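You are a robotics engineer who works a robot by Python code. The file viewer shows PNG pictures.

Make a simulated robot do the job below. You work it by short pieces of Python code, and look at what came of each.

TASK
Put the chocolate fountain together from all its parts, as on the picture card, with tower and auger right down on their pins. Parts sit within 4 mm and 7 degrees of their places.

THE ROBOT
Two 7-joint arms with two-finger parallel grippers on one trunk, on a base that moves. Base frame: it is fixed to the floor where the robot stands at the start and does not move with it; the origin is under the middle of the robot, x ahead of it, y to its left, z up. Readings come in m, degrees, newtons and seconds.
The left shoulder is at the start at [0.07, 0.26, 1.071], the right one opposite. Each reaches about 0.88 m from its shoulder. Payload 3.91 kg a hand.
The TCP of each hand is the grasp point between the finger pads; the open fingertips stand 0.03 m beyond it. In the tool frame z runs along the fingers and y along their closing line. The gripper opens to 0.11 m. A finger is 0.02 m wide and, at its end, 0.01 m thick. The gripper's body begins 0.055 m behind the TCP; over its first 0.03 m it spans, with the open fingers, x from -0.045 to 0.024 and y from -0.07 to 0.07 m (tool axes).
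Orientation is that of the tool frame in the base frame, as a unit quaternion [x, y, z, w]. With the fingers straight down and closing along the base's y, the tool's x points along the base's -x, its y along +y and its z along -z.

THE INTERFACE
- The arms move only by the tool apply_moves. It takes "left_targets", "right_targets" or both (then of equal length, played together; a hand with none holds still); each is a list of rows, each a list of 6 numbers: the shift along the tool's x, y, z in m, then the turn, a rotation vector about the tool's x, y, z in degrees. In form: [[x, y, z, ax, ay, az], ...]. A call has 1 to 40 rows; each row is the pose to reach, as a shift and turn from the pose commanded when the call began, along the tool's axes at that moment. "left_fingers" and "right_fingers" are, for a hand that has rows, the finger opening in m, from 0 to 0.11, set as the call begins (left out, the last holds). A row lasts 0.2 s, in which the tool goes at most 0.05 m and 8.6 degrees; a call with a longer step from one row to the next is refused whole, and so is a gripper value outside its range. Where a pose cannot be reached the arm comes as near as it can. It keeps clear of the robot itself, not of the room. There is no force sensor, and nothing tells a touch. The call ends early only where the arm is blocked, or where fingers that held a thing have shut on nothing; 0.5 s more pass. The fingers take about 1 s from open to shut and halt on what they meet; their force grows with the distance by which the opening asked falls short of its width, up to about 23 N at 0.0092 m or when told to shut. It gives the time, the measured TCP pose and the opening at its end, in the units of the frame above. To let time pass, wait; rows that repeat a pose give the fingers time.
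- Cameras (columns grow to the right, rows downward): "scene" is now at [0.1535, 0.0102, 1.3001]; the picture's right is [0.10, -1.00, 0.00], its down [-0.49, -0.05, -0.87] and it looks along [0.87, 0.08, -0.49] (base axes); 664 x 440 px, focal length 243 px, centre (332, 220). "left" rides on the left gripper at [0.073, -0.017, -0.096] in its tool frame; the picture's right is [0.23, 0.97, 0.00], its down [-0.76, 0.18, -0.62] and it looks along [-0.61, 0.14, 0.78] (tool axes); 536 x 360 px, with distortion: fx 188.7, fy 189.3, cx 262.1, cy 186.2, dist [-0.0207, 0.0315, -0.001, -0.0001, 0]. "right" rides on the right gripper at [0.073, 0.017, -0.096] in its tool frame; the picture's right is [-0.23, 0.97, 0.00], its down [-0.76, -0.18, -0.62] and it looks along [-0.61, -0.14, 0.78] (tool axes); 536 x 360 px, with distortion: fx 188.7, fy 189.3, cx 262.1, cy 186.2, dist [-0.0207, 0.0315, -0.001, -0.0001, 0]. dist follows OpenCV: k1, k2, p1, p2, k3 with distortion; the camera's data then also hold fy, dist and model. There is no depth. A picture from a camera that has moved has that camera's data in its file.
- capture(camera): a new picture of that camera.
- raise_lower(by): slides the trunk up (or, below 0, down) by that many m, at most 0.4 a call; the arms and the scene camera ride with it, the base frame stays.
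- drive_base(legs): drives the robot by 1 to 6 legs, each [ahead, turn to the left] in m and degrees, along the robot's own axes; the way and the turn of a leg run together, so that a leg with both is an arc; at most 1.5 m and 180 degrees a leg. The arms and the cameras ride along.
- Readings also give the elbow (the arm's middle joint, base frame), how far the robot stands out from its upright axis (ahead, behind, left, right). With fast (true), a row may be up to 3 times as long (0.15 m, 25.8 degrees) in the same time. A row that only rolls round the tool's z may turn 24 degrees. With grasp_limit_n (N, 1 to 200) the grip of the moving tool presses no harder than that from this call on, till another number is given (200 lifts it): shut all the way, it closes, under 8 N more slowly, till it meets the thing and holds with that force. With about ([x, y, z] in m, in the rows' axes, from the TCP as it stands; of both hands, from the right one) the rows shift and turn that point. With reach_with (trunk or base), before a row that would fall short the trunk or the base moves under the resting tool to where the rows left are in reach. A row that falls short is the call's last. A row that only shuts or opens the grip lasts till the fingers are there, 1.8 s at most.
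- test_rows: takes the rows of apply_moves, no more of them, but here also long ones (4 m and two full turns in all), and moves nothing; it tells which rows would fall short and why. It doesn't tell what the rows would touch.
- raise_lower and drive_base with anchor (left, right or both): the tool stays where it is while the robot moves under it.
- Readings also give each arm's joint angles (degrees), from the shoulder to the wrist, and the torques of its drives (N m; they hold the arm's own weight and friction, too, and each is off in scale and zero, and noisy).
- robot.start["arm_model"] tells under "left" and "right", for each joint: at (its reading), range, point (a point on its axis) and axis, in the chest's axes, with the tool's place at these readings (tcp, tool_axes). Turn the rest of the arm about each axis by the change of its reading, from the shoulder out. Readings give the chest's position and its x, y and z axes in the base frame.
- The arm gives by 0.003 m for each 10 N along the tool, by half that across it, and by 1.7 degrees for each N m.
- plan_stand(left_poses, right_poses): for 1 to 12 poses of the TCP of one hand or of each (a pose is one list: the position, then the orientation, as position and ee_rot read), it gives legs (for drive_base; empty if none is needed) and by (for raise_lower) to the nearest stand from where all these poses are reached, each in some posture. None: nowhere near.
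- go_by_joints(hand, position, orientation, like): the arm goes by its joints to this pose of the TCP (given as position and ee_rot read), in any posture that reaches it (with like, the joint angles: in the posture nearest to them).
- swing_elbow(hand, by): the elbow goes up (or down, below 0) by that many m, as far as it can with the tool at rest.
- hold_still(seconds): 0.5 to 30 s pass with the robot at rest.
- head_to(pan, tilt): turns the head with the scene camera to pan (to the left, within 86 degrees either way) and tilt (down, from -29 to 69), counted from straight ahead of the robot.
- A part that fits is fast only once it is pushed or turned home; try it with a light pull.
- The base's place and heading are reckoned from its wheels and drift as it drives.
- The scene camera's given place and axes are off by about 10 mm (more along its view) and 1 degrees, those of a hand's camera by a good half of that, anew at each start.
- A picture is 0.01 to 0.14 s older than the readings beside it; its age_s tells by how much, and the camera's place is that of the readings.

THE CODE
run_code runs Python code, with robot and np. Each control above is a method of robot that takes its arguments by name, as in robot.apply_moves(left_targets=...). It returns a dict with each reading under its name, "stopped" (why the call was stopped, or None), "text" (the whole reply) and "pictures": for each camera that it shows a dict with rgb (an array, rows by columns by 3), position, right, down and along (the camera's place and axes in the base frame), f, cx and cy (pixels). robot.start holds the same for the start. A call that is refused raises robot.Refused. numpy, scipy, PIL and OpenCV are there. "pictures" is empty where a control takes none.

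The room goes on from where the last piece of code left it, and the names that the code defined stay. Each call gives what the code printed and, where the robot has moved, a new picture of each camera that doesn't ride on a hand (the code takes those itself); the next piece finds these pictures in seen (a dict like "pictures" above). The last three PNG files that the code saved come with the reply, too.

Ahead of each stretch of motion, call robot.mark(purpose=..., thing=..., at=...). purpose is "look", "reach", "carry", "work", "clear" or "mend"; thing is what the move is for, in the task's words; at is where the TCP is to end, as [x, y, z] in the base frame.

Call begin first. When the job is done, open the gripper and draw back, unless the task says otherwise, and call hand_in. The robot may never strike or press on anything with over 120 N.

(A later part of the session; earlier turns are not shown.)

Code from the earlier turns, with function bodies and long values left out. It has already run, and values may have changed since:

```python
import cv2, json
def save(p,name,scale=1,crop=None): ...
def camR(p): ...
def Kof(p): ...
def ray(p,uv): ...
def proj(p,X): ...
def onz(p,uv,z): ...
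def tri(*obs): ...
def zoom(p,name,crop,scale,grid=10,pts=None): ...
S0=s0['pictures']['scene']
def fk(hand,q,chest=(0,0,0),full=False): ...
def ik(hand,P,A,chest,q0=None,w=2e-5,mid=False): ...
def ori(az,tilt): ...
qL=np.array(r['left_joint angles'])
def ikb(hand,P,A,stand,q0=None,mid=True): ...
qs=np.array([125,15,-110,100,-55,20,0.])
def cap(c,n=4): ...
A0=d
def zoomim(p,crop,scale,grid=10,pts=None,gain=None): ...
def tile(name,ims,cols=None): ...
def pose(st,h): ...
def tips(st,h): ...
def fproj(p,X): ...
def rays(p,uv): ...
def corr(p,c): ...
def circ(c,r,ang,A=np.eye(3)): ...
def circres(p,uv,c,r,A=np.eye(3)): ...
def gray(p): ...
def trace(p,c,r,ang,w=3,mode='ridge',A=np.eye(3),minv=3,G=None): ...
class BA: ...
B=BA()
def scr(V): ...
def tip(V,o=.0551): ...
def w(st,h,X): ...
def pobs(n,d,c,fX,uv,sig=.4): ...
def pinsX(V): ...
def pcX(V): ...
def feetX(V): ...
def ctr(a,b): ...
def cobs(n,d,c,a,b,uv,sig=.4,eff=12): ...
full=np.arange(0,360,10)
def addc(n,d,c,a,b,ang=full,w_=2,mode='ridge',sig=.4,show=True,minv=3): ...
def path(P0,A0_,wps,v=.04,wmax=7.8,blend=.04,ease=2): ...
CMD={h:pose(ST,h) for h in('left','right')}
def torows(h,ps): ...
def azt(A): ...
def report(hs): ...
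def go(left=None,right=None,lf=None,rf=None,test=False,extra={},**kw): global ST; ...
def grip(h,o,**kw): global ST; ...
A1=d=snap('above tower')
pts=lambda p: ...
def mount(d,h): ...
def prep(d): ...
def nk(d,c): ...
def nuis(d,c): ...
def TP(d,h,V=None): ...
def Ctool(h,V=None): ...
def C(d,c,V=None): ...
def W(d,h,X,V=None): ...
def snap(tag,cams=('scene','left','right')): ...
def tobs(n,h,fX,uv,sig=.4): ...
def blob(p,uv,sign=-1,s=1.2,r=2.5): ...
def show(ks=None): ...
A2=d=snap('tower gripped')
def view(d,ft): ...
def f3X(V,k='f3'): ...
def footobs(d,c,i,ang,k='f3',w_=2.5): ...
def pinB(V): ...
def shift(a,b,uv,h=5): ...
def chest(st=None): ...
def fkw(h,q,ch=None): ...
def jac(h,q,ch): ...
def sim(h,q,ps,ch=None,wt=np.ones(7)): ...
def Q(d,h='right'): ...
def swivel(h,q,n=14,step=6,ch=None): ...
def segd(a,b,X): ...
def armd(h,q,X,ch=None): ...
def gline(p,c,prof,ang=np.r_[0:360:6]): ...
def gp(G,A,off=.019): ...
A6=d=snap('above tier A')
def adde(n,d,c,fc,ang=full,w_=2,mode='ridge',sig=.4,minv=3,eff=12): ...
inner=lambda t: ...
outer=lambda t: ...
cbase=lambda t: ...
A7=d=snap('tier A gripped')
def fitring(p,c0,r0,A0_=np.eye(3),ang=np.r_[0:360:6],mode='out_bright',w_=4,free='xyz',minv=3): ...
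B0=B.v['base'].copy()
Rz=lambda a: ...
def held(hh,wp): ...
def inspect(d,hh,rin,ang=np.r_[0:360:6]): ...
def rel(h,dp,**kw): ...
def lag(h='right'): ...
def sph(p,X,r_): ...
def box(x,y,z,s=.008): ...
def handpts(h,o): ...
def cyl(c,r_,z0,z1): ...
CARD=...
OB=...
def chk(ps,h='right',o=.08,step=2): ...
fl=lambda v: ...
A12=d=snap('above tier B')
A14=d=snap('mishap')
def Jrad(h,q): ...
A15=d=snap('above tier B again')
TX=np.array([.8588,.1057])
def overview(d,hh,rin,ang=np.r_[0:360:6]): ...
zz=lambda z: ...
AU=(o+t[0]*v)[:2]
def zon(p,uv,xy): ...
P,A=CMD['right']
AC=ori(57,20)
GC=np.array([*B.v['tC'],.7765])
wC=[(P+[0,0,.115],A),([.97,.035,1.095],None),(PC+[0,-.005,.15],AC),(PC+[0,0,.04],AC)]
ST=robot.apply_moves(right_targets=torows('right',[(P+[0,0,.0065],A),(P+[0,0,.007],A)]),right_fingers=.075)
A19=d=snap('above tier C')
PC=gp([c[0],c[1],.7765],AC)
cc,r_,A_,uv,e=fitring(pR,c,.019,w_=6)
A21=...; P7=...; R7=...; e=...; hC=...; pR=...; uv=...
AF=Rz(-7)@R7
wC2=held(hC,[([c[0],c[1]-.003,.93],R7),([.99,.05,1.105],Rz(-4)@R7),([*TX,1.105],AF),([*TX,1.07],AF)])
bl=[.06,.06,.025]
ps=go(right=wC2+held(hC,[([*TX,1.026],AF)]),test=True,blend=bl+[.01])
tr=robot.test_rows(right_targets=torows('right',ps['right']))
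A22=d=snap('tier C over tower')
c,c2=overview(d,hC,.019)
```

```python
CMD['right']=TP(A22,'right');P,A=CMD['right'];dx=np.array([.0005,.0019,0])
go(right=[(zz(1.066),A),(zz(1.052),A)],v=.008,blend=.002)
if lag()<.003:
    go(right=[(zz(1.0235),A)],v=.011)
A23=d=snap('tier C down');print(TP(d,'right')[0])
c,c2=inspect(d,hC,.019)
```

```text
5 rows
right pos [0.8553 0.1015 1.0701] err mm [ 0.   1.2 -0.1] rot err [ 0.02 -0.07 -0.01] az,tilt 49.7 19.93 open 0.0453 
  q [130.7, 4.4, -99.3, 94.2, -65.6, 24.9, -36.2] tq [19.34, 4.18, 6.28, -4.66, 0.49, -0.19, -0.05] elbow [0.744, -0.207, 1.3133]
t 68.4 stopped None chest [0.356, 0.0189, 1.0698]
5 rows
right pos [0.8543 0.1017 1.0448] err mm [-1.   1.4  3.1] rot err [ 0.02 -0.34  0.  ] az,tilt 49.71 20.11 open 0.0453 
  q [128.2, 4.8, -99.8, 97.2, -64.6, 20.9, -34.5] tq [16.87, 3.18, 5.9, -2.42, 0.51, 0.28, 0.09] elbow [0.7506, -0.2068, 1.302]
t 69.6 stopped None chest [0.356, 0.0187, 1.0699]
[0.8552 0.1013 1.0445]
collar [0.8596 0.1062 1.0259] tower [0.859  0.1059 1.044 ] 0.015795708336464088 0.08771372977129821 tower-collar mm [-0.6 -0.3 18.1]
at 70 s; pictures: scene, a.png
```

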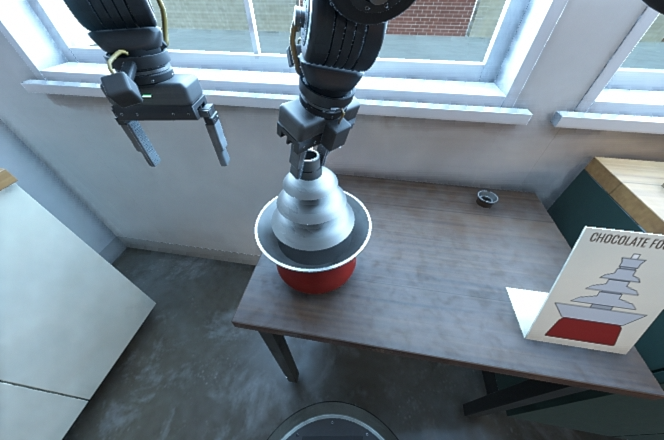

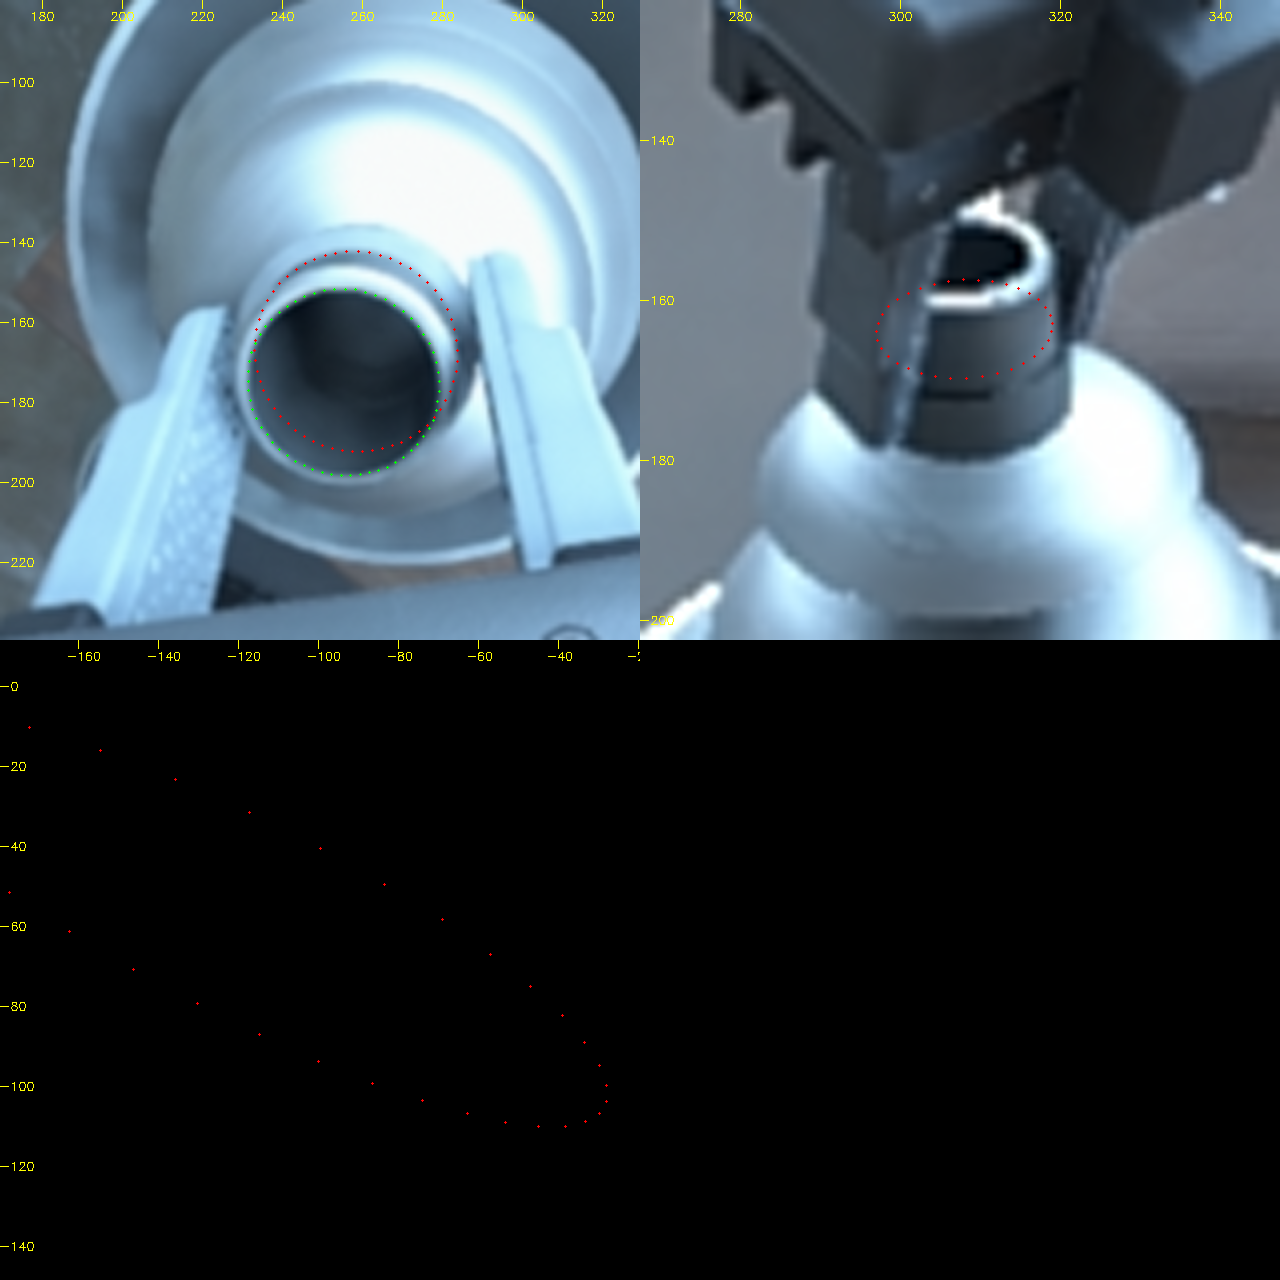

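```python
def rect(p,c,z,h,px=600,gain='auto'):
    g=np.linspace(h,-h,px);X,Y=np.meshgrid(g,g,indexing='ij')  # up=+x, left=+y
    uv=fproj(p,np.c_[c[0]+X.ravel(),c[1]+Y.ravel(),np.full(px*px,z)]).astype(np.float32).reshape(px,px,2)
    a=cv2.remap(p['f32'] if 'f32' in p else p['rgb'].astype(np.float32),uv[...,0],uv[...,1],cv2.INTER_CUBIC)
    lo,hi=np.percentile(a,[.2,99.8]);return np.clip((a-lo)/(hi-lo)*255,0,255).astype(np.uint8)
p19,p21,p6=C(A19,'right'),C(A21,'right'),C(A6,'right')
print(tri((p19,(162.3,68.3)),(p21,(132.3,53.3))),tri((p19,(172.7,55.5)),(p21,(143.3,37))))
tile('a.png',[zoomim(p19,(135,25,185,75),10,10,gain='auto'),zoomim(p21,(90,0,152,62),8,10,gain='auto'),zoomim(p6,(0,115,50,165),10,10,gain='auto')])
tile('b.png',[rect(p,AU,.752,.045,500) for p in(p19,p21,p6)])
tile('c.png',[rect(C(A0,c_),B.v['base'],.845,.02,500) for c_ in('left','right','scene')]+[rect(C(d_,'left'),B.v['base'],.845,.02,500) for d_ in(A1,A2)]+[rect(C(A1,'scene'),B.v['base'],.845,.02,500)],3)
```

```text
(array([1.065 , 0.1457, 0.7452]), [array([ 0.1, -0.3]), array([-0. ,  0.4])]) (array([1.0817, 0.1416, 0.7496]), [array([-0. ,  0.1]), array([ 0. , -0.1])])
at 70 s; pictures: a.png, b.png, c.png
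```

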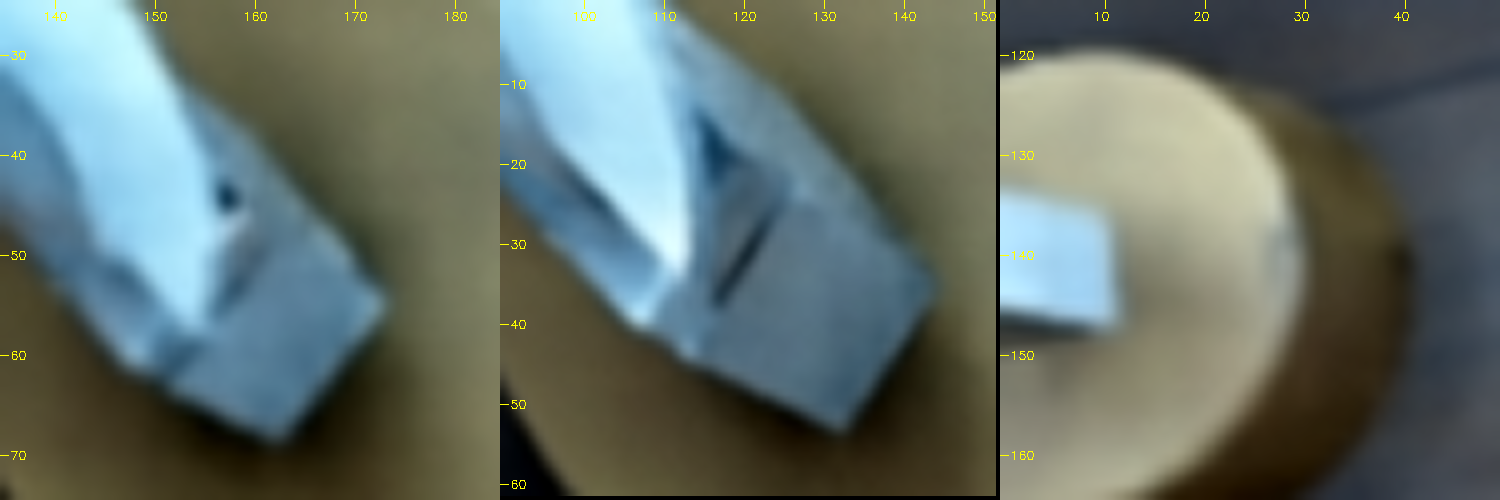

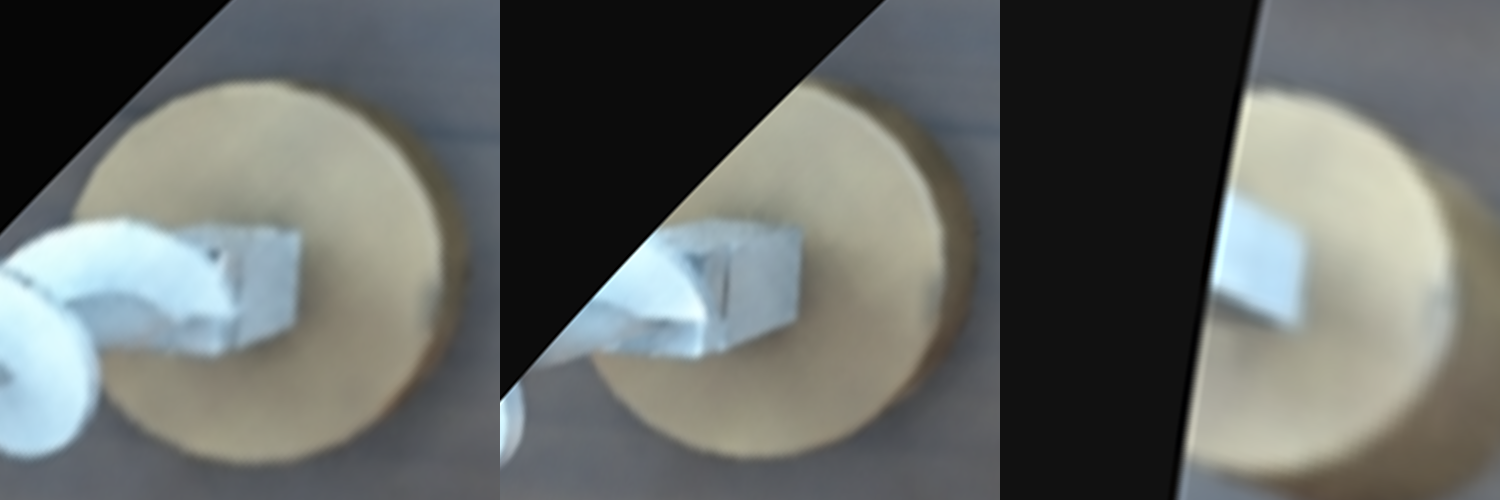

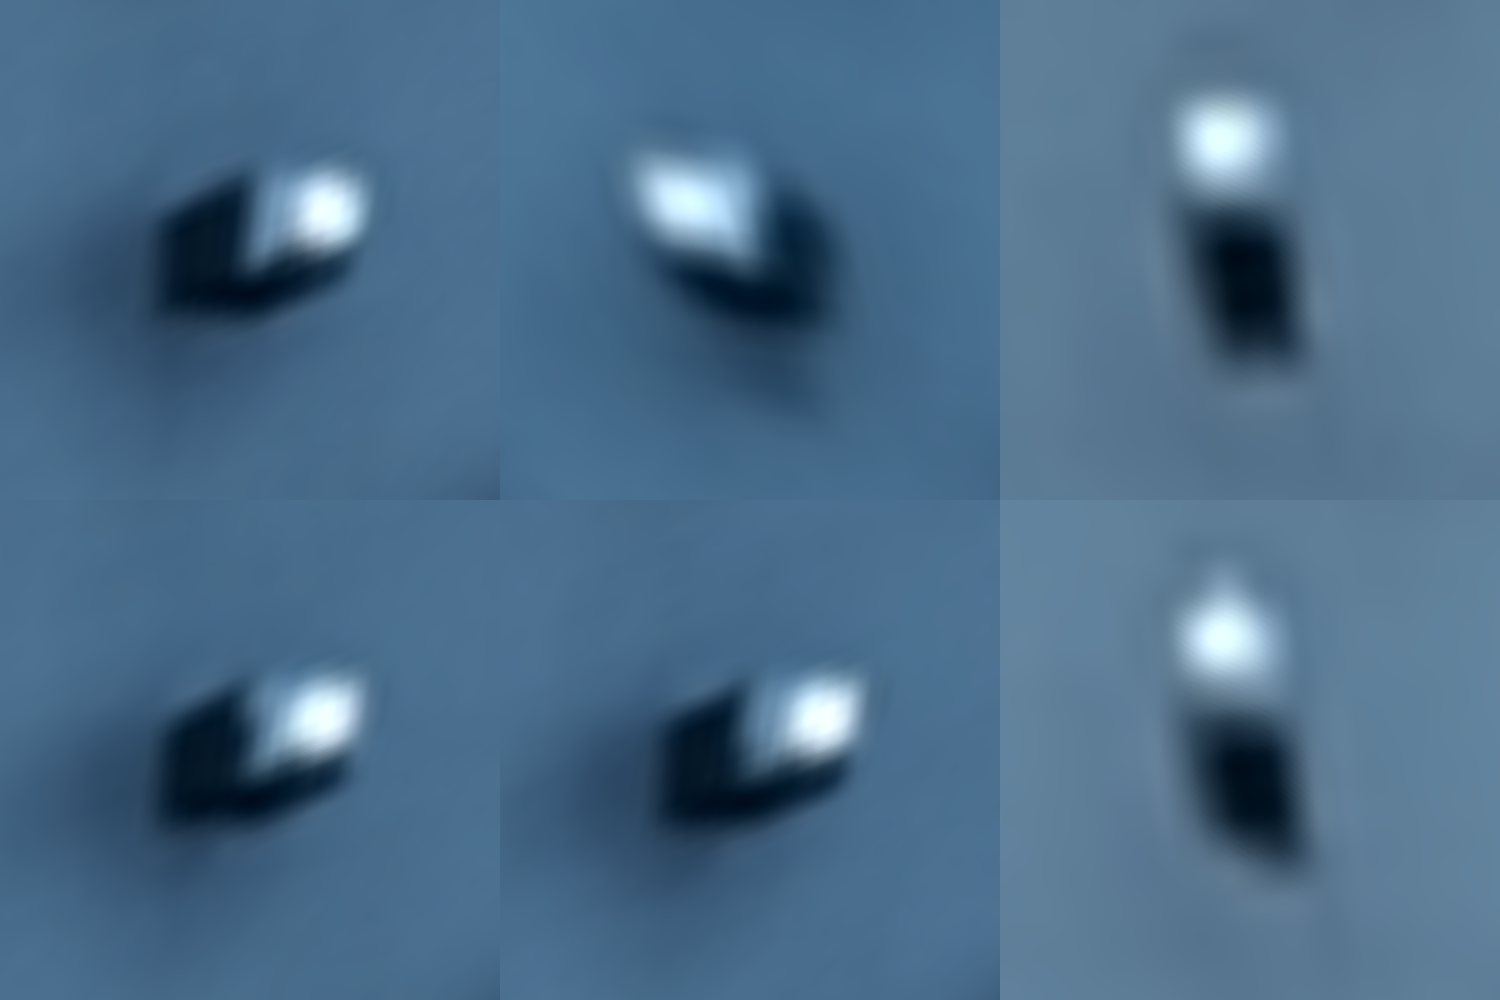

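```python
AU=np.array([1.0757,.148])
def side(p,c,z0,z1,hw,s=8000):
    v=np.r_[c-p['position'][:2],0];v/=np.linalg.norm(v);e=np.cross(v,[0,0,1])
    U,Z=np.meshgrid(np.arange(-hw,hw,1/s),np.arange(z1,z0,-1/s))
    uv=fproj(p,np.r_[c,0]+U.reshape(-1,1)*e+Z.reshape(-1,1)*[0,0,1]).astype(np.float32).reshape(*U.shape,2)
    return np.clip(cv2.remap(p['f32'],uv[...,0],uv[...,1],cv2.INTER_CUBIC),0,255).astype(np.uint8)
o=[side(C(d_,'scene'),AU,.93,1.0,.02,6000) for d_ in(A0,A1,A2,A6,A7,A12,A14,A15,A19)]
tile('a.png',o+[np.mean(o,0).astype(np.uint8)],5)
stand=(.356,.0187,5.5,1.07)
for h,opts in(('right',((30,18),(45,18),(45,24),(-3,25),(87,30))),('left',((-3,15),(-3,20),(-45,18),(-93,18),(177,-15)))):
    for az,tl in opts:
        A_=ori(az,tl);s_=''
        for G in([*AU,.975],[1.0,.133,1.16],[*TX,1.29],[*TX,1.065]):
            q,e,el=ikb(h,gp(G,A_,.015),A_,stand,qs if tl>0 else qL);s_+=' %s %.3f'%(q.round(0).astype(int),e)
        print(h,az,tl,s_)
```

```text
right 30 18  [ 114  -23 -147   29  -42   55  -35] 0.009 [ 136  -22 -147   36  -45   72  -33] 0.005 [ 161  -16 -141   55  -39   81  -22] 0.000 [ 139   -1 -109   92  -61   31  -15] 0.000
right 45 18  [ 112  -22 -147   25  -41   60  -51] 0.007 [ 135  -20 -147   35  -39   75  -44] 0.002 [ 160  -13 -137   56  -40   81  -36] 0.000 [ 137    2 -107   92  -59   31  -31] 0.000
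right 45 24  [ 114  -18 -135   34  -45   47  -54] 0.000 [ 136  -15 -134   43  -48   61  -49] 0.000 [ 158   -8 -125   59  -55   68  -45] 0.000 [ 135    5 -104   98  -59   22  -27] 0.000
right -3 25  [ 118  -23 -139   40  -53   35   -7] 0.022 [ 143  -23 -147   50  -42   59    5] 0.016 [ 166  -23 -147   57  -40   78    7] 0.001 [ 144  -10 -113   92  -65   29   19] 0.000
right 87 30  [ 107  -14 -144   24  -12   69  -74] 0.000 [ 130   -8 -133   39  -28   74  -77] 0.000 [ 150    0 -118   59  -46   74  -78] 0.000 [125  14 -98  95 -53  30 -73] 0.000
left -3 15  [ 116  -13 -143   37  -55   51  -36] 0.000 [ 138  -15 -147   42  -61   69  -38] 0.003 [ 164  -13 -147   61  -48   83  -22] 0.000 [ 141    5 -113   98  -63   33   -4] 0.000
left -3 20  [ 116   -8 -127   44  -64   32  -41] 0.000 [ 140  -10 -138   51  -61   57  -34] 0.000 [ 164  -10 -138   63  -59   73  -27] 0.000 [ 141    7 -111  103  -63   27   -1] 0.000
left -45 18  [ 115   -6 -134   39  -53   51  -79] 0.000 [ 137   -6 -140   48  -51   69  -70] 0.000 [ 160   -3 -135   62  -52   78  -62] 0.000 [ 136   14 -107  101  -60   31  -46] 0.000
left -93 18  [ 111   -8 -147   29  -37   75 -116] 0.016 [ 133   -6 -147   40  -31   87 -103] 0.012 [ 144    3 -137   47   53  103  -13] 0.000 [ 133   14 -111   91  -57   47  -99] 0.000
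left 177 -15  [ 115  -14 -142   34  -59   51  140] 0.000 [ 137  -15 -147   42  -62   69  142] 0.003 [ 162  -14 -147   57  -57   84  150] 0.000 [ 135    7 -102   96  -76   29  172] 0.000
at 70 s; pictures: a.png
```

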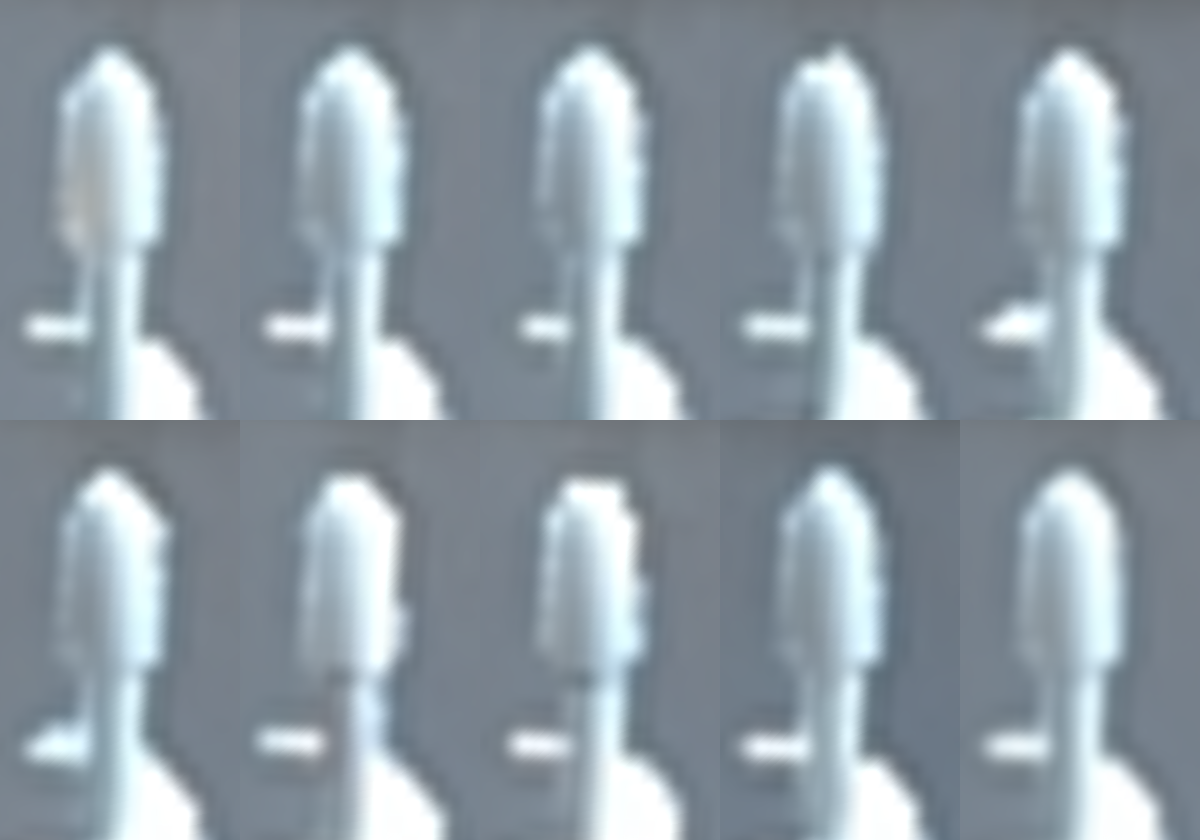

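```python
nuis(A12,'right');nuis(A14,'right');ims=[]
adde('R12cr',A12,'right',lambda V:([*V['cr'],V['crc'][1]],V['crc'][0]),np.r_[0:360:8],6,'ridge',.6,minv=2)
B.solve(['cr','crc'],show=False,use=['R12cr','sCr','R1cr'])
adde('R12cr',A12,'right',lambda V:([*V['cr'],V['crc'][1]],V['crc'][0]),np.r_[0:360:8],2,'ridge',.6,minv=2)
adde('R1cr',A1,'right',lambda V:([*V['cr'],V['crc'][1]],V['crc'][0]),np.r_[0:360:10],1.5,'ridge',.5,minv=2)
B.solve(['cr','crc'],use=['R12cr','sCr','R1cr']);tile('a.png',ims)
OB['auger']=np.r_[cyl(AU,.014,.74,.945),cyl(AU,.008,.945,.99),cyl(AU,.035,.74,.752)]
OB['fount']=np.r_[OB['fount'],cyl(B0,.051,.99,.992),cyl(B0,.023,1.01,1.026)]
P,A=CMD['right'];GK=np.array([*B.v['cr'],.765]);q0=np.array(ST['right_joint angles'])
for dz in(0,.1):
  ch=(chest()[0]+[0,0,dz],chest()[1])
  for az,tl in((20,25),(0,20),(0,30),(-30,22),(-30,35),(-55,30)):
    Ab=ori(az,tl);Pb=gp(GK,Ab)
    qs_=sim('right',q0,path(P+[0,0,dz],A,[(P+[0,0,.06],A),(Pb+[0,0,.15],Ab),(Pb,Ab)]),ch);q=qs_[-1]
    sw=[x for x in swivel('right',q,n=6,step=5,ch=ch) if x[2]<-118]
    print(dz,az,tl,q.round(0),'err',np.linalg.norm(fkw('right',q,ch)[0]-Pb).round(3),armd('right',q,CARD,ch).round(3),fkw('right',q,ch)[2][3].round(2),'worst',min([armd('right',x,CARD,ch).min() for x in sw+[q]]).round(3))
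for az,tl in((195,-18),(205,-22)):
    AL=ori(az,tl);PL=gp([*AU,.975],AL,.018)
    ps=go(left=[(PL+[-.01,0,.06],AL),(PL,AL),(PL+[0,0,.05],AL),(gp([.96,.125,1.26],AL,.018),AL),(gp([*TX,1.29],AL,.018),AL),(gp([*TX,1.063],AL,.018),AL)],test=True,blend=.02);chk(ps,'left',o=.04,step=3)
```

```text
cr [ 1.121  -0.4001] +- [0.0004 0.0002]
crc [0.0278 0.7665] +- [0.0002 0.0004]
{'sCr': 0.42, 'R1cr': 0.54, 'R12cr': 0.65}
0 20 25 [  97.   41. -124.   52.  -42.   20.  -81.] err 0.0 [0.114 0.101 0.206 0.241] [ 0.77 -0.43  1.09] worst 0.098
0 0 20 [  97.   36. -126.   49.  -49.   16.  -61.] err 0.0 [0.117 0.111 0.222 0.251] [ 0.79 -0.4   1.09] worst 0.104
0 0 30 [  98.   44. -123.   65.  -41.    1.  -58.] err 0.0 [0.12  0.099 0.184 0.217] [ 0.76 -0.45  1.09] worst 0.095
0 -30 22 [  97.   31. -127.   49.  -56.    7.  -30.] err 0.0 [0.117 0.114 0.23  0.251] [ 0.8  -0.37  1.09] worst 0.106
0 -30 35 [  98.   37. -126.   66.  -50.  -14.  -22.] err 0.0 [0.123 0.108 0.192 0.213] [ 0.79 -0.41  1.1 ] worst 0.098
0 -55 30 [  95.   23. -130.   43.  -63.    0.   -4.] err 0.0 [0.109 0.11  0.25  0.26 ] [ 0.82 -0.32  1.08] worst 0.097
0.1 20 25 [  83.   37. -124.   42.  -32.   22.  -81.] err 0.0 [0.142 0.123 0.205 0.241] [ 0.78 -0.41  1.12] worst 0.121
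0.1 0 20 [  84.   31. -127.   38.  -40.   18.  -61.] err 0.0 [0.144 0.133 0.221 0.251] [ 0.8  -0.38  1.12] worst 0.128
0.1 0 30 [  85.   40. -123.   55.  -30.    2.  -59.] err 0.0 [0.152 0.121 0.184 0.217] [ 0.77 -0.43  1.13] worst 0.119
0.1 -30 22 [  85.   27. -127.   38.  -47.    8.  -31.] err 0.0 [0.143 0.135 0.229 0.251] [ 0.81 -0.35  1.12] worst 0.13
0.1 -30 35 [  86.   33. -126.   57.  -40.  -15.  -24.] err 0.0 [0.153 0.128 0.192 0.213] [ 0.79 -0.39  1.13] worst 0.121
0.1 -55 30 [  81.   17. -132.   27.  -55.    4.   -6.] err 0.0 [0.134 0.132 0.249 0.26 ] [ 0.82 -0.29  1.09] worst 0.125
27 rows: left hand would fall short: row 9, 10, 11, 12, 13, 14, 15, 16, 17, 18, 19, 20, 21, 22, 23, 24, 25, 26, 27 (row 9: the arm would meet the other arm; short by 0.02 m and 0.0 degrees; the last pose is in reach with the trunk moved by -0.2 m; with reach_with the robot looks for a place from which the rows are in reach)
[0.91  0.259 1.056] [ 131.   16. -117.   83.  -80.   35.  154.] card 0.555/0.604 fount 0.085/0.182 counter 0.808/0.853 auger 0.164/0.268
[1.003 0.19  1.054] [ 126.   -2. -124.   55.  -77.   37.  151.] card 0.501/0.534 fount 0.074/0.162 counter 0.736/0.772 auger 0.056/0.213
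[1.067 0.147 1.009] [ 114.  -19. -143.   25.  -70.   50.  149.] card 0.457/0.461 fount 0.064/0.102 counter 0.682/0.689 auger 0.011/0.148
[1.049 0.142 1.086] [ 125.  -18. -147.   34.  -66.   59.  155.] card 0.468/0.483 fount 0.103/0.166 counter 0.697/0.713 auger 0.069/0.227
[0.998 0.132 1.189] [ 139.  -18. -147.   42.  -66.   68.  156.] card 0.494/0.517 fount 0.167/0.251 counter 0.726/0.746 auger 0.182/0.338
[0.938 0.12  1.282] [ 154.  -18. -147.   52.  -56.   78.  166.] card 0.533/0.552 fount 0.216/0.333 counter 0.760/0.775 auger 0.290/0.443
[0.853 0.104 1.281] [ 163.  -14. -142.   64.  -61.   75.  168.] card 0.503/0.572 fount 0.205/0.360 counter 0.746/0.788 auger 0.332/0.487
[0.853 0.104 1.165] [ 144.   -0. -106.   80.  -84.   38.  172.] card 0.442/0.514 fount 0.090/0.249 counter 0.690/0.752 auger 0.249/0.391
[0.853 0.104 1.08 ] [132.   3. -99.  88. -84.  24. 172.] card 0.403/0.466 fount 0.005/0.170 counter 0.659/0.712 auger 0.210/0.321
27 rows: left hand would fall short: row 9, 10, 11, 12, 13, 14, 15, 16, 17, 18, 19, 20, 21, 22, 23, 24, 25, 26, 27 (row 9: the arm would meet the other arm; short by 0.024 m and 0.0 degrees; no clear posture reaches the last pose from here; it does with the base -0.1 m ahead and 0.0 to the left and the trunk moved by 0.3; with reach_with the robot looks for a place from which the rows are in reach)
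[0.909 0.259 1.056] [ 131.   16. -116.   84.  -81.   34.  158.] card 0.554/0.600 fount 0.086/0.179 counter 0.805/0.850 auger 0.163/0.268
[1.002 0.189 1.053] [ 126.   -2. -122.   57.  -78.   32.  160.] card 0.484/0.524 fount 0.066/0.154 counter 0.732/0.763 auger 0.054/0.212
[1.067 0.145 1.009] [ 114.  -20. -140.   26.  -73.   42.  158.] card 0.436/0.446 fount 0.067/0.102 counter 0.668/0.674 auger 0.011/0.148
[1.048 0.141 1.085] [ 123.  -21. -147.   30.  -72.   54.  160.] card 0.448/0.464 fount 0.098/0.156 counter 0.683/0.693 auger 0.067/0.226
[0.997 0.131 1.189] [ 139.  -20. -147.   41.  -71.   64.  162.] card 0.472/0.500 fount 0.164/0.247 counter 0.712/0.728 auger 0.181/0.338
[0.937 0.119 1.282] [ 152.  -20. -147.   48.  -71.   74.  163.] card 0.513/0.533 fount 0.215/0.324 counter 0.747/0.753 auger 0.289/0.440
[0.853 0.103 1.281] [ 163.  -17. -142.   62.  -69.   72.  171.] card 0.503/0.552 fount 0.205/0.357 counter 0.733/0.765 auger 0.329/0.489
[0.853 0.103 1.165] [ 146.   -5. -109.   75.  -84.   38.  172.] card 0.431/0.502 fount 0.089/0.255 counter 0.677/0.737 auger 0.245/0.396
[0.853 0.103 1.08 ] [ 133.   -2. -101.   83.  -84.   23.  172.] card 0.392/0.451 fount 0.005/0.174 counter 0.645/0.695 auger 0.204/0.324
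at 70 s; pictures: scene, a.png
```

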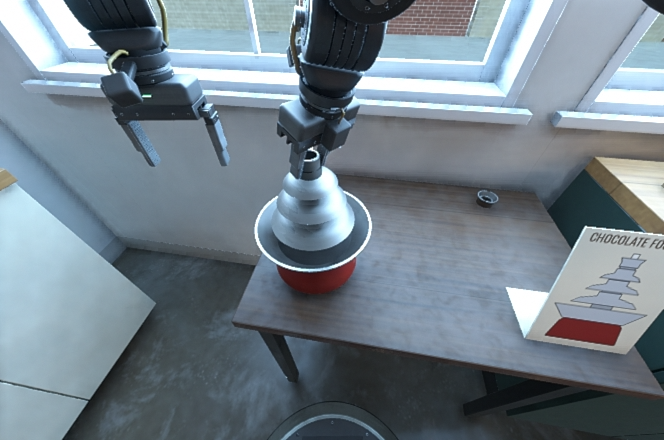

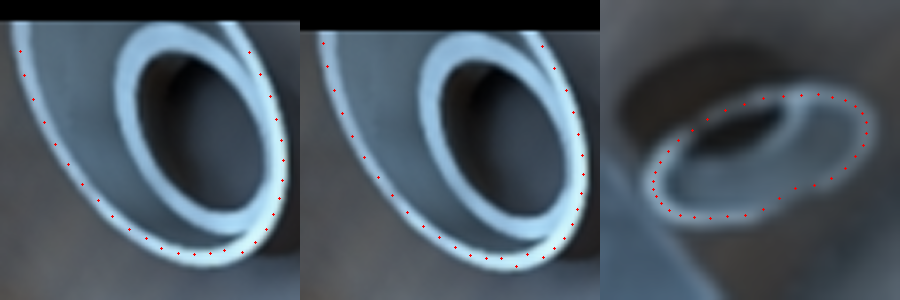

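```python
P,A=CMD['right']
robot.mark(purpose='clear',thing='small tier',at=fl(P+[0,0,.083]))
ST=robot.apply_moves(right_targets=torows('right',[(P+[0,0,.003],A),(P+[0,0,.0035],A)]),right_fingers=.085);CMD['right']=(P+[0,0,.0035],A);report(['right'])
assert ST['right_opening']>.07
ST=robot.raise_lower(by=.08);print(ST['text'])
A24=d=snap('trunk up')
for h in CMD: CMD[h]=TP(d,h)
AK=ori(-15,24);PK=gp(GK,AK)
wK=[([.98,-.10,1.06],None),(PK+[-.01,.01,.14],AK),(PK+[0,0,.05],AK)]
AL=ori(165,-21);PL=gp([*AU,.975],AL,.018)
wL=[([.97,.245,1.12],None),(PL+[-.012,.005,.085],AL),(PL+[-.01,.003,.045],AL)]
ps=go(left=wL+[(PL,AL)],right=wK+[(PK,AK)],test=True,blend=.06);chk(ps,'left',o=.05);chk(ps,'right',o=.085)
```

```text
right pos [0.8539 0.1019 1.0453] err mm [-1.4  1.6  0.1] rot err [ 0.02 -0.34  0.  ] az,tilt 49.71 20.11 open 0.0855 
  q [128.2, 4.9, -99.7, 97.3, -64.6, 20.9, -34.4] tq [18.87, 3.84, 6.34, -4.16, 0.47, -0.21, -0.02] elbow [0.7531, -0.2053, 1.3017]
t 70.7 stopped None chest [0.3561, 0.019, 1.0698]
t: 72.3
left_position: [0.8399, 0.309, 1.1378]
left_ee_rot: [-0.048, 0.999, 0.0, 0.0]
left_opening: 0.1102
left_joint angles: [135.3, 27.1, -115.6, 97.1, -83.4, 38.9, 153.1]
left_joint torques: [19.27, -4.12, 6.34, -4.55, 0.04, -0.01, -0.16]
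left_elbow: [0.6411, 0.4536, 1.3909]
right_position: [0.8538, 0.1019, 1.1233]
right_ee_rot: [0.893, 0.414, 0.159, -0.072]
right_opening: 0.0855
right_joint angles: [128.5, 4.7, -100.2, 97.3, -64.0, 21.1, -34.2]
right_joint torques: [20.11, 4.8, 6.69, -4.12, 0.33, -0.11, -0.06]
right_elbow: [0.7493, -0.206, 1.3838]
trunk travel left (down, up): [-0.661, 0.279]
robot x, y, heading: [0.3572, 0.0199, 5.4]
stands out: [0.563, 0.284, 0.486, 0.329]
chest position: [0.356, 0.0183, 1.1499]
chest axes: [[0.9954, 0.0959, -0.0007], [-0.0959, 0.9954, -0.0002], [0.0007, 0.0003, 1.0]]
head pan, tilt: [0.0, 45.9]
20 rows: every row is in reach
[0.854 0.302 1.136] [ 135.   26. -116.   95.  -82.   38.  152.] card 0.616/0.679 fount 0.151/0.273 counter 0.873/0.929 auger 0.257/0.368
[0.916 0.271 1.127] [ 131.   19. -118.   84.  -77.   34.  145.] card 0.592/0.654 fount 0.128/0.253 counter 0.844/0.900 auger 0.194/0.329
[0.98  0.231 1.113] [ 126.   11. -119.   72.  -71.   32.  139.] card 0.563/0.623 fount 0.129/0.229 counter 0.802/0.860 auger 0.129/0.286
[1.031 0.182 1.089] [ 121.    4. -121.   62.  -64.   29.  135.] card 0.525/0.581 fount 0.113/0.199 counter 0.747/0.809 auger 0.078/0.239
[1.06  0.153 1.037] [ 115.    0. -122.   57.  -58.   25.  134.] card 0.497/0.541 fount 0.070/0.155 counter 0.704/0.764 auger 0.025/0.177
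[1.069 0.15  0.992] [ 110.   -1. -123.   55.  -55.   22.  134.] card 0.491/0.524 fount 0.057/0.127 counter 0.690/0.747 auger 0.017/0.131
[0.878 0.063 1.111] [ 127.    9. -102.   99.  -65.   18.  -33.] card 0.370/0.304 fount 0.035/0.196 counter 0.614/0.408 auger 0.199/0.343
[ 0.919 -0.002  1.091] [ 125.   16. -106.  101.  -65.   14.  -32.] card 0.313/0.289 fount 0.050/0.198 counter 0.546/0.395 auger 0.202/0.332
[ 0.959 -0.067  1.07 ] [ 123.   23. -110.   99.  -66.   11.  -33.] card 0.267/0.275 fount 0.103/0.216 counter 0.480/0.382 auger 0.199/0.332
[ 0.994 -0.133  1.044] [ 121.   28. -114.   96.  -65.    8.  -34.] card 0.227/0.260 fount 0.160/0.245 counter 0.413/0.370 auger 0.228/0.341
[ 1.023 -0.2    1.012] [ 118.   33. -118.   92.  -64.    4.  -35.] card 0.199/0.234 fount 0.196/0.281 counter 0.345/0.355 auger 0.280/0.361
[ 1.051 -0.266  0.98 ] [ 114.   37. -121.   85.  -62.    2.  -37.] card 0.190/0.205 fount 0.243/0.317 counter 0.277/0.334 auger 0.341/0.389
[ 1.08  -0.333  0.949] [ 110.   39. -123.   75.  -59.    2.  -39.] card 0.198/0.192 fount 0.291/0.346 counter 0.207/0.284 auger 0.394/0.426
[ 1.103 -0.384  0.906] [ 104.   38. -125.   63.  -54.    4.  -40.] card 0.210/0.160 fount 0.331/0.364 counter 0.155/0.225 auger 0.432/0.454
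[ 1.112 -0.397  0.834] [  95.   36. -126.   55.  -47.    4.  -43.] card 0.214/0.110 fount 0.332/0.350 counter 0.136/0.179 auger 0.442/0.456
[ 1.114 -0.398  0.782] [  88.   34. -126.   49.  -42.    5.  -43.] card 0.211/0.073 fount 0.333/0.334 counter 0.134/0.165 auger 0.432/0.449
at 72 s; pictures: scene
```

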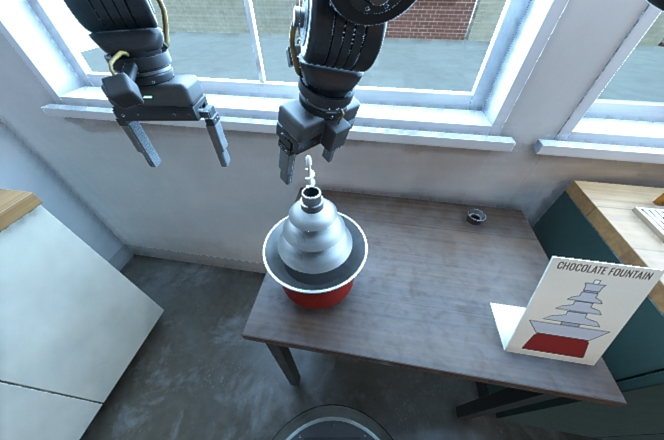

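```python
pa,pb,pc=corr(S0,B.v['scene']),C(A0,'scene'),C(A24,'scene')
def sill(x0,z): y=np.linspace(-.45,1.14,60); return np.c_[x0+y*.072,y,0*y+z]
tile('a.png',[zoomim(pa,(110,130,470,190),4,20,(fproj(pa,sill(1.2157,.995)),)),zoomim(C(A19,'scene'),(10,65,370,135),4,20,(fproj(C(A19,'scene'),sill(1.2157,.995)),)),zoomim(C(A23,'scene'),(304,85,664,145),4,20,(fproj(C(A23,'scene'),sill(1.2157,.995)),)),zoomim(pc,(304,110,664,180),4,20,(fproj(pc,sill(1.2157,.995)),))],1)
```

```text
at 72 s; pictures: a.png
```

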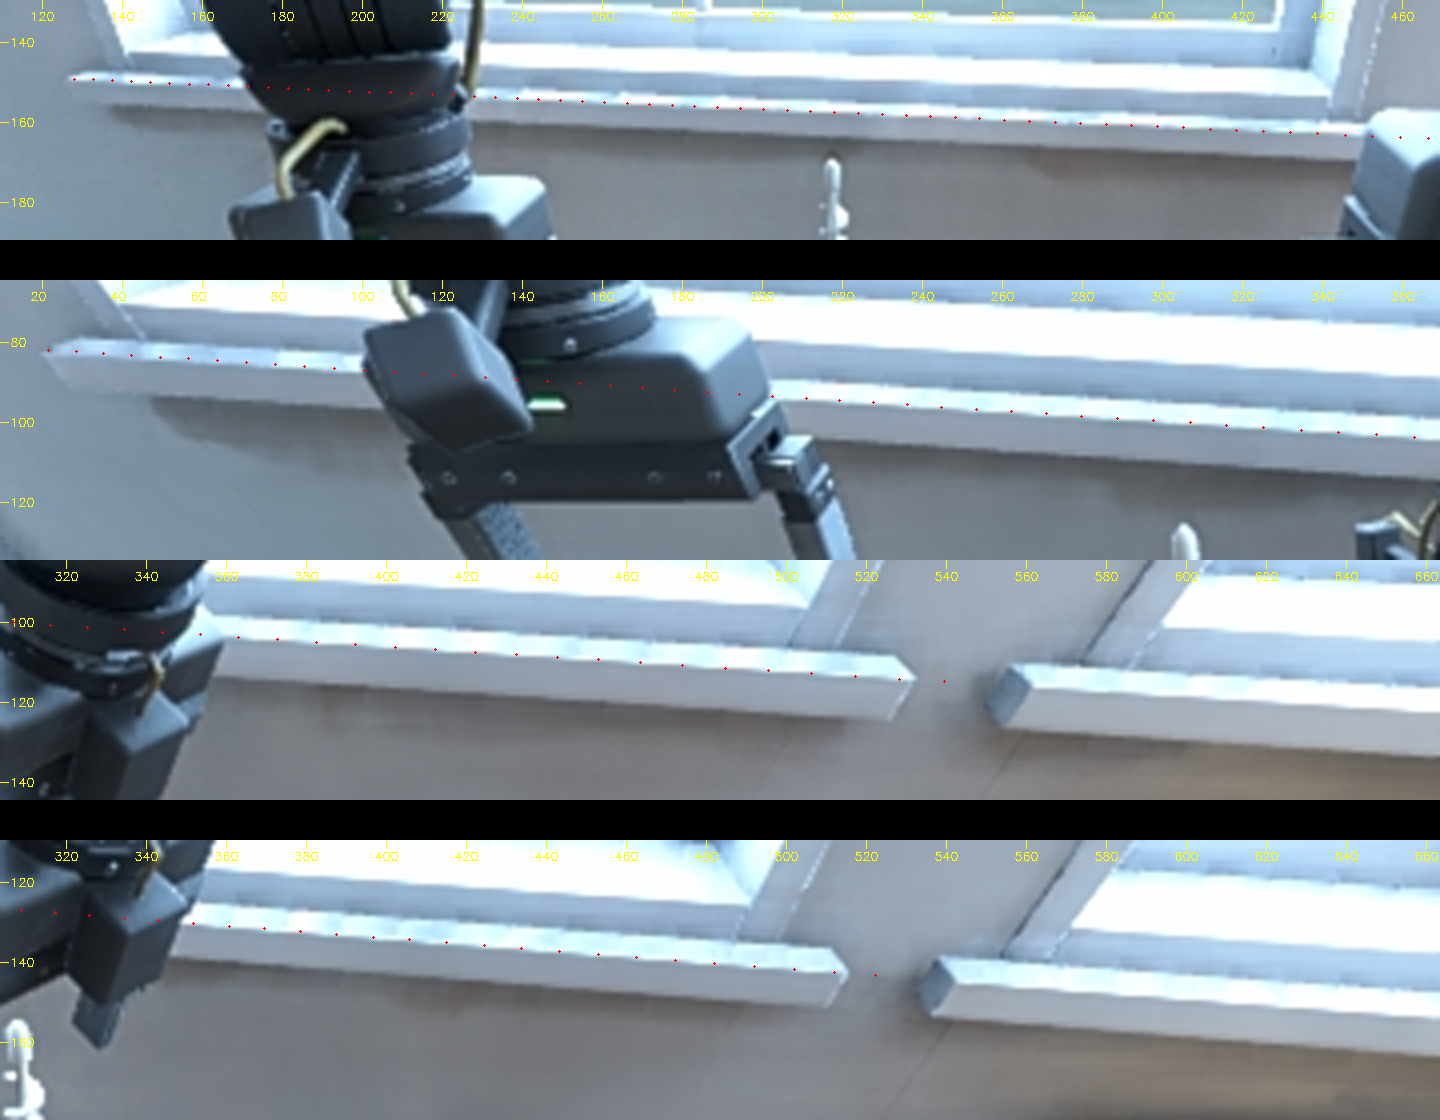

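```python
ys=np.arange(-.7,.4,.005)
OB['sill']=np.concatenate([np.c_[x0+.072*ys,ys,0*ys+z] for x0,z in[(1.2157,z) for z in(.96,.972,.984,.996)]+[(1.245,z) for z in np.arange(.75,1.4,.02)]])
OB.pop('counter')
AK=ori(-15,30);PK=gp(GK,AK)
wK=[([.97,-.10,1.06],None),(PK+[-.045,.02,.125],AK),(PK+[-.012,.003,.045],AK)]
ps=go(left=wL+[(PL,AL)],right=wK+[(PK,AK)],test=True,blend=.06);chk(ps,'left',o=.05);chk(ps,'right',o=.085,step=1)
```

```text
20 rows: every row is in reach
[0.854 0.302 1.136] [ 135.   26. -116.   95.  -82.   38.  152.] card 0.616/0.679 fount 0.151/0.273 auger 0.257/0.368 sill 0.358/0.356
[0.916 0.271 1.127] [ 131.   19. -118.   84.  -77.   34.  145.] card 0.592/0.654 fount 0.128/0.253 auger 0.194/0.329 sill 0.305/0.309
[0.98  0.231 1.113] [ 126.   11. -119.   72.  -71.   32.  139.] card 0.563/0.623 fount 0.129/0.229 auger 0.129/0.286 sill 0.246/0.262
[1.031 0.182 1.089] [ 121.    4. -121.   62.  -64.   29.  135.] card 0.525/0.581 fount 0.113/0.199 auger 0.078/0.239 sill 0.186/0.225
[1.06  0.153 1.037] [ 115.    0. -122.   57.  -58.   25.  134.] card 0.497/0.541 fount 0.070/0.155 auger 0.025/0.177 sill 0.140/0.202
[1.069 0.15  0.992] [ 110.   -1. -123.   55.  -55.   22.  134.] card 0.491/0.524 fount 0.057/0.127 auger 0.017/0.131 sill 0.129/0.193
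[0.861 0.089 1.119] [ 128.    6. -101.   98.  -64.   20.  -34.] card 0.394/0.309 fount 0.046/0.200 auger 0.200/0.351 sill 0.317/0.370
[0.876 0.064 1.111] [ 127.    9. -102.  100.  -65.   18.  -32.] card 0.370/0.304 fount 0.035/0.196 auger 0.200/0.345 sill 0.299/0.358
[0.895 0.031 1.101] [ 126.   13. -104.  102.  -65.   15.  -31.] card 0.340/0.297 fount 0.027/0.195 auger 0.205/0.339 sill 0.278/0.343
[ 0.913 -0.001  1.091] [ 126.   17. -106.  103.  -65.   13.  -31.] card 0.312/0.290 fount 0.046/0.197 auger 0.206/0.336 sill 0.257/0.328
[ 0.932 -0.033  1.081] [ 125.   20. -108.  104.  -66.   10.  -30.] card 0.286/0.283 fount 0.076/0.203 auger 0.201/0.336 sill 0.237/0.312
[ 0.95  -0.065  1.071] [ 124.   23. -110.  103.  -66.    8.  -30.] card 0.262/0.276 fount 0.098/0.213 auger 0.203/0.337 sill 0.217/0.297
[ 0.966 -0.097  1.058] [ 123.   26. -112.  103.  -66.    5.  -30.] card 0.239/0.269 fount 0.127/0.224 auger 0.212/0.340 sill 0.200/0.283
[ 0.98  -0.13   1.043] [ 121.   29. -113.  103.  -65.    3.  -30.] card 0.217/0.261 fount 0.154/0.236 auger 0.230/0.346 sill 0.185/0.271
[ 0.992 -0.162  1.026] [ 120.   32. -115.  102.  -65.   -0.  -30.] card 0.196/0.240 fount 0.163/0.250 auger 0.253/0.353 sill 0.173/0.261
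[ 1.003 -0.194  1.008] [ 118.   35. -117.  101.  -64.   -3.  -30.] card 0.179/0.215 fount 0.181/0.265 auger 0.277/0.362 sill 0.163/0.250
[ 1.014 -0.226  0.99 ] [ 117.   38. -118.   99.  -63.   -5.  -30.] card 0.165/0.192 fount 0.205/0.278 auger 0.306/0.373 sill 0.152/0.240
[ 1.025 -0.259  0.972] [ 115.   40. -120.   97.  -61.   -8.  -31.] card 0.156/0.173 fount 0.220/0.293 auger 0.335/0.386 sill 0.142/0.229
[ 1.037 -0.291  0.954] [ 113.   42. -121.   94.  -59.   -9.  -31.] card 0.153/0.157 fount 0.239/0.304 auger 0.362/0.401 sill 0.133/0.217
[ 1.048 -0.323  0.937] [ 111.   44. -122.   90.  -57.  -10.  -32.] card 0.155/0.146 fount 0.262/0.314 auger 0.387/0.418 sill 0.117/0.199
[ 1.059 -0.352  0.918] [ 108.   45. -123.   86.  -55.  -11.  -33.] card 0.160/0.140 fount 0.285/0.323 auger 0.409/0.433 sill 0.097/0.180
[ 1.071 -0.374  0.894] [ 105.   45. -124.   81.  -52.  -11.  -34.] card 0.168/0.138 fount 0.300/0.329 auger 0.424/0.444 sill 0.075/0.160
[ 1.086 -0.387  0.861] [ 100.   43. -125.   74.  -47.  -10.  -37.] card 0.181/0.119 fount 0.310/0.330 auger 0.434/0.450 sill 0.053/0.138
[ 1.097 -0.393  0.83 ] [  96.   41. -125.   68.  -43.   -8.  -39.] card 0.190/0.099 fount 0.317/0.328 auger 0.435/0.450 sill 0.041/0.123
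[ 1.108 -0.397  0.796] [  91.   39. -125.   61.  -39.   -6.  -41.] card 0.198/0.076 fount 0.324/0.326 auger 0.431/0.450 sill 0.041/0.112
[ 1.112 -0.398  0.781] [  89.   38. -126.   58.  -37.   -5.  -41.] card 0.201/0.066 fount 0.328/0.325 auger 0.430/0.450 sill 0.045/0.109
at 72 s; pictures: scene
```

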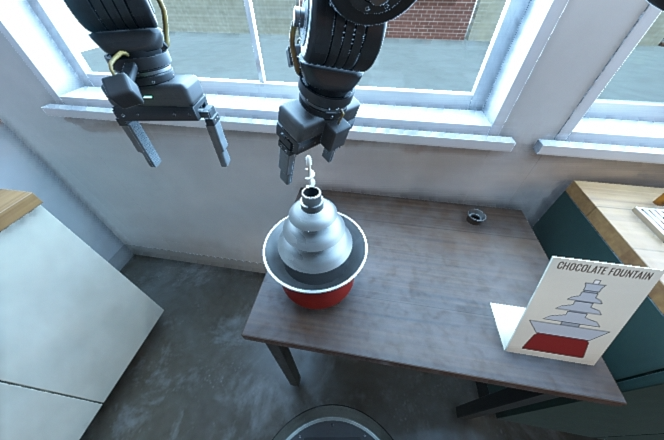

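```python
wK[0]=([.96,-.08,1.10],None)
robot.mark(purpose='reach',thing='auger (left hand) and crown (right hand)',at=fl(PL))
go(left=wL,right=wK,blend=.06,lf=.06)
A25=d=snap('above auger');print(TP(d,'left')[0],TP(d,'right')[0])
pL,pR=C(d,'left'),C(d,'right')
aprof=[(.008,.983),(.008,.96),(.035,.752),(.014,.94)]
tile('a.png',[zoomim(pL,(120,0,400,240),5,20,gline(pL,AU,aprof,full))])
tile('b.png',[zoomim(pR,(170,80,350,240),5,20,gline(pR,B.v['cr'],[B.v['crc']]))])
```

```text
19 rows
left pos [1.0586 0.1519 1.039 ] err mm [-0.9 -0.8  2.2] rot err [ 0.03  0.3  -0.08] az,tilt 164.92 20.7 open 0.0596 
  q [115.5, 0.1, -123.1, 57.5, -57.2, 25.6, 134.4] tq [25.04, 0.89, 5.17, -5.04, 0.66, -0.36, -0.12] elbow [0.7474, 0.2909, 1.2977]
right pos [ 1.0999 -0.3966  0.827 ] err mm [ 0.1 -1.9  0.5] rot err [0.21 0.3  0.18] az,tilt -14.82 29.65 open 0.0855 
  q [93.8, 41.8, -121.6, 66.3, -44.2, -8.4, -41.7] tq [23.69, -1.13, 6.44, -1.81, 0.71, -0.31, -0.04] elbow [0.7713, -0.4375, 1.1552]
t 76.7 stopped None chest [0.3568, 0.0186, 1.1504]
[1.0584 0.1528 1.0383] [ 1.0997 -0.3953  0.8263]
at 77 s; pictures: scene, a.png, b.png
```

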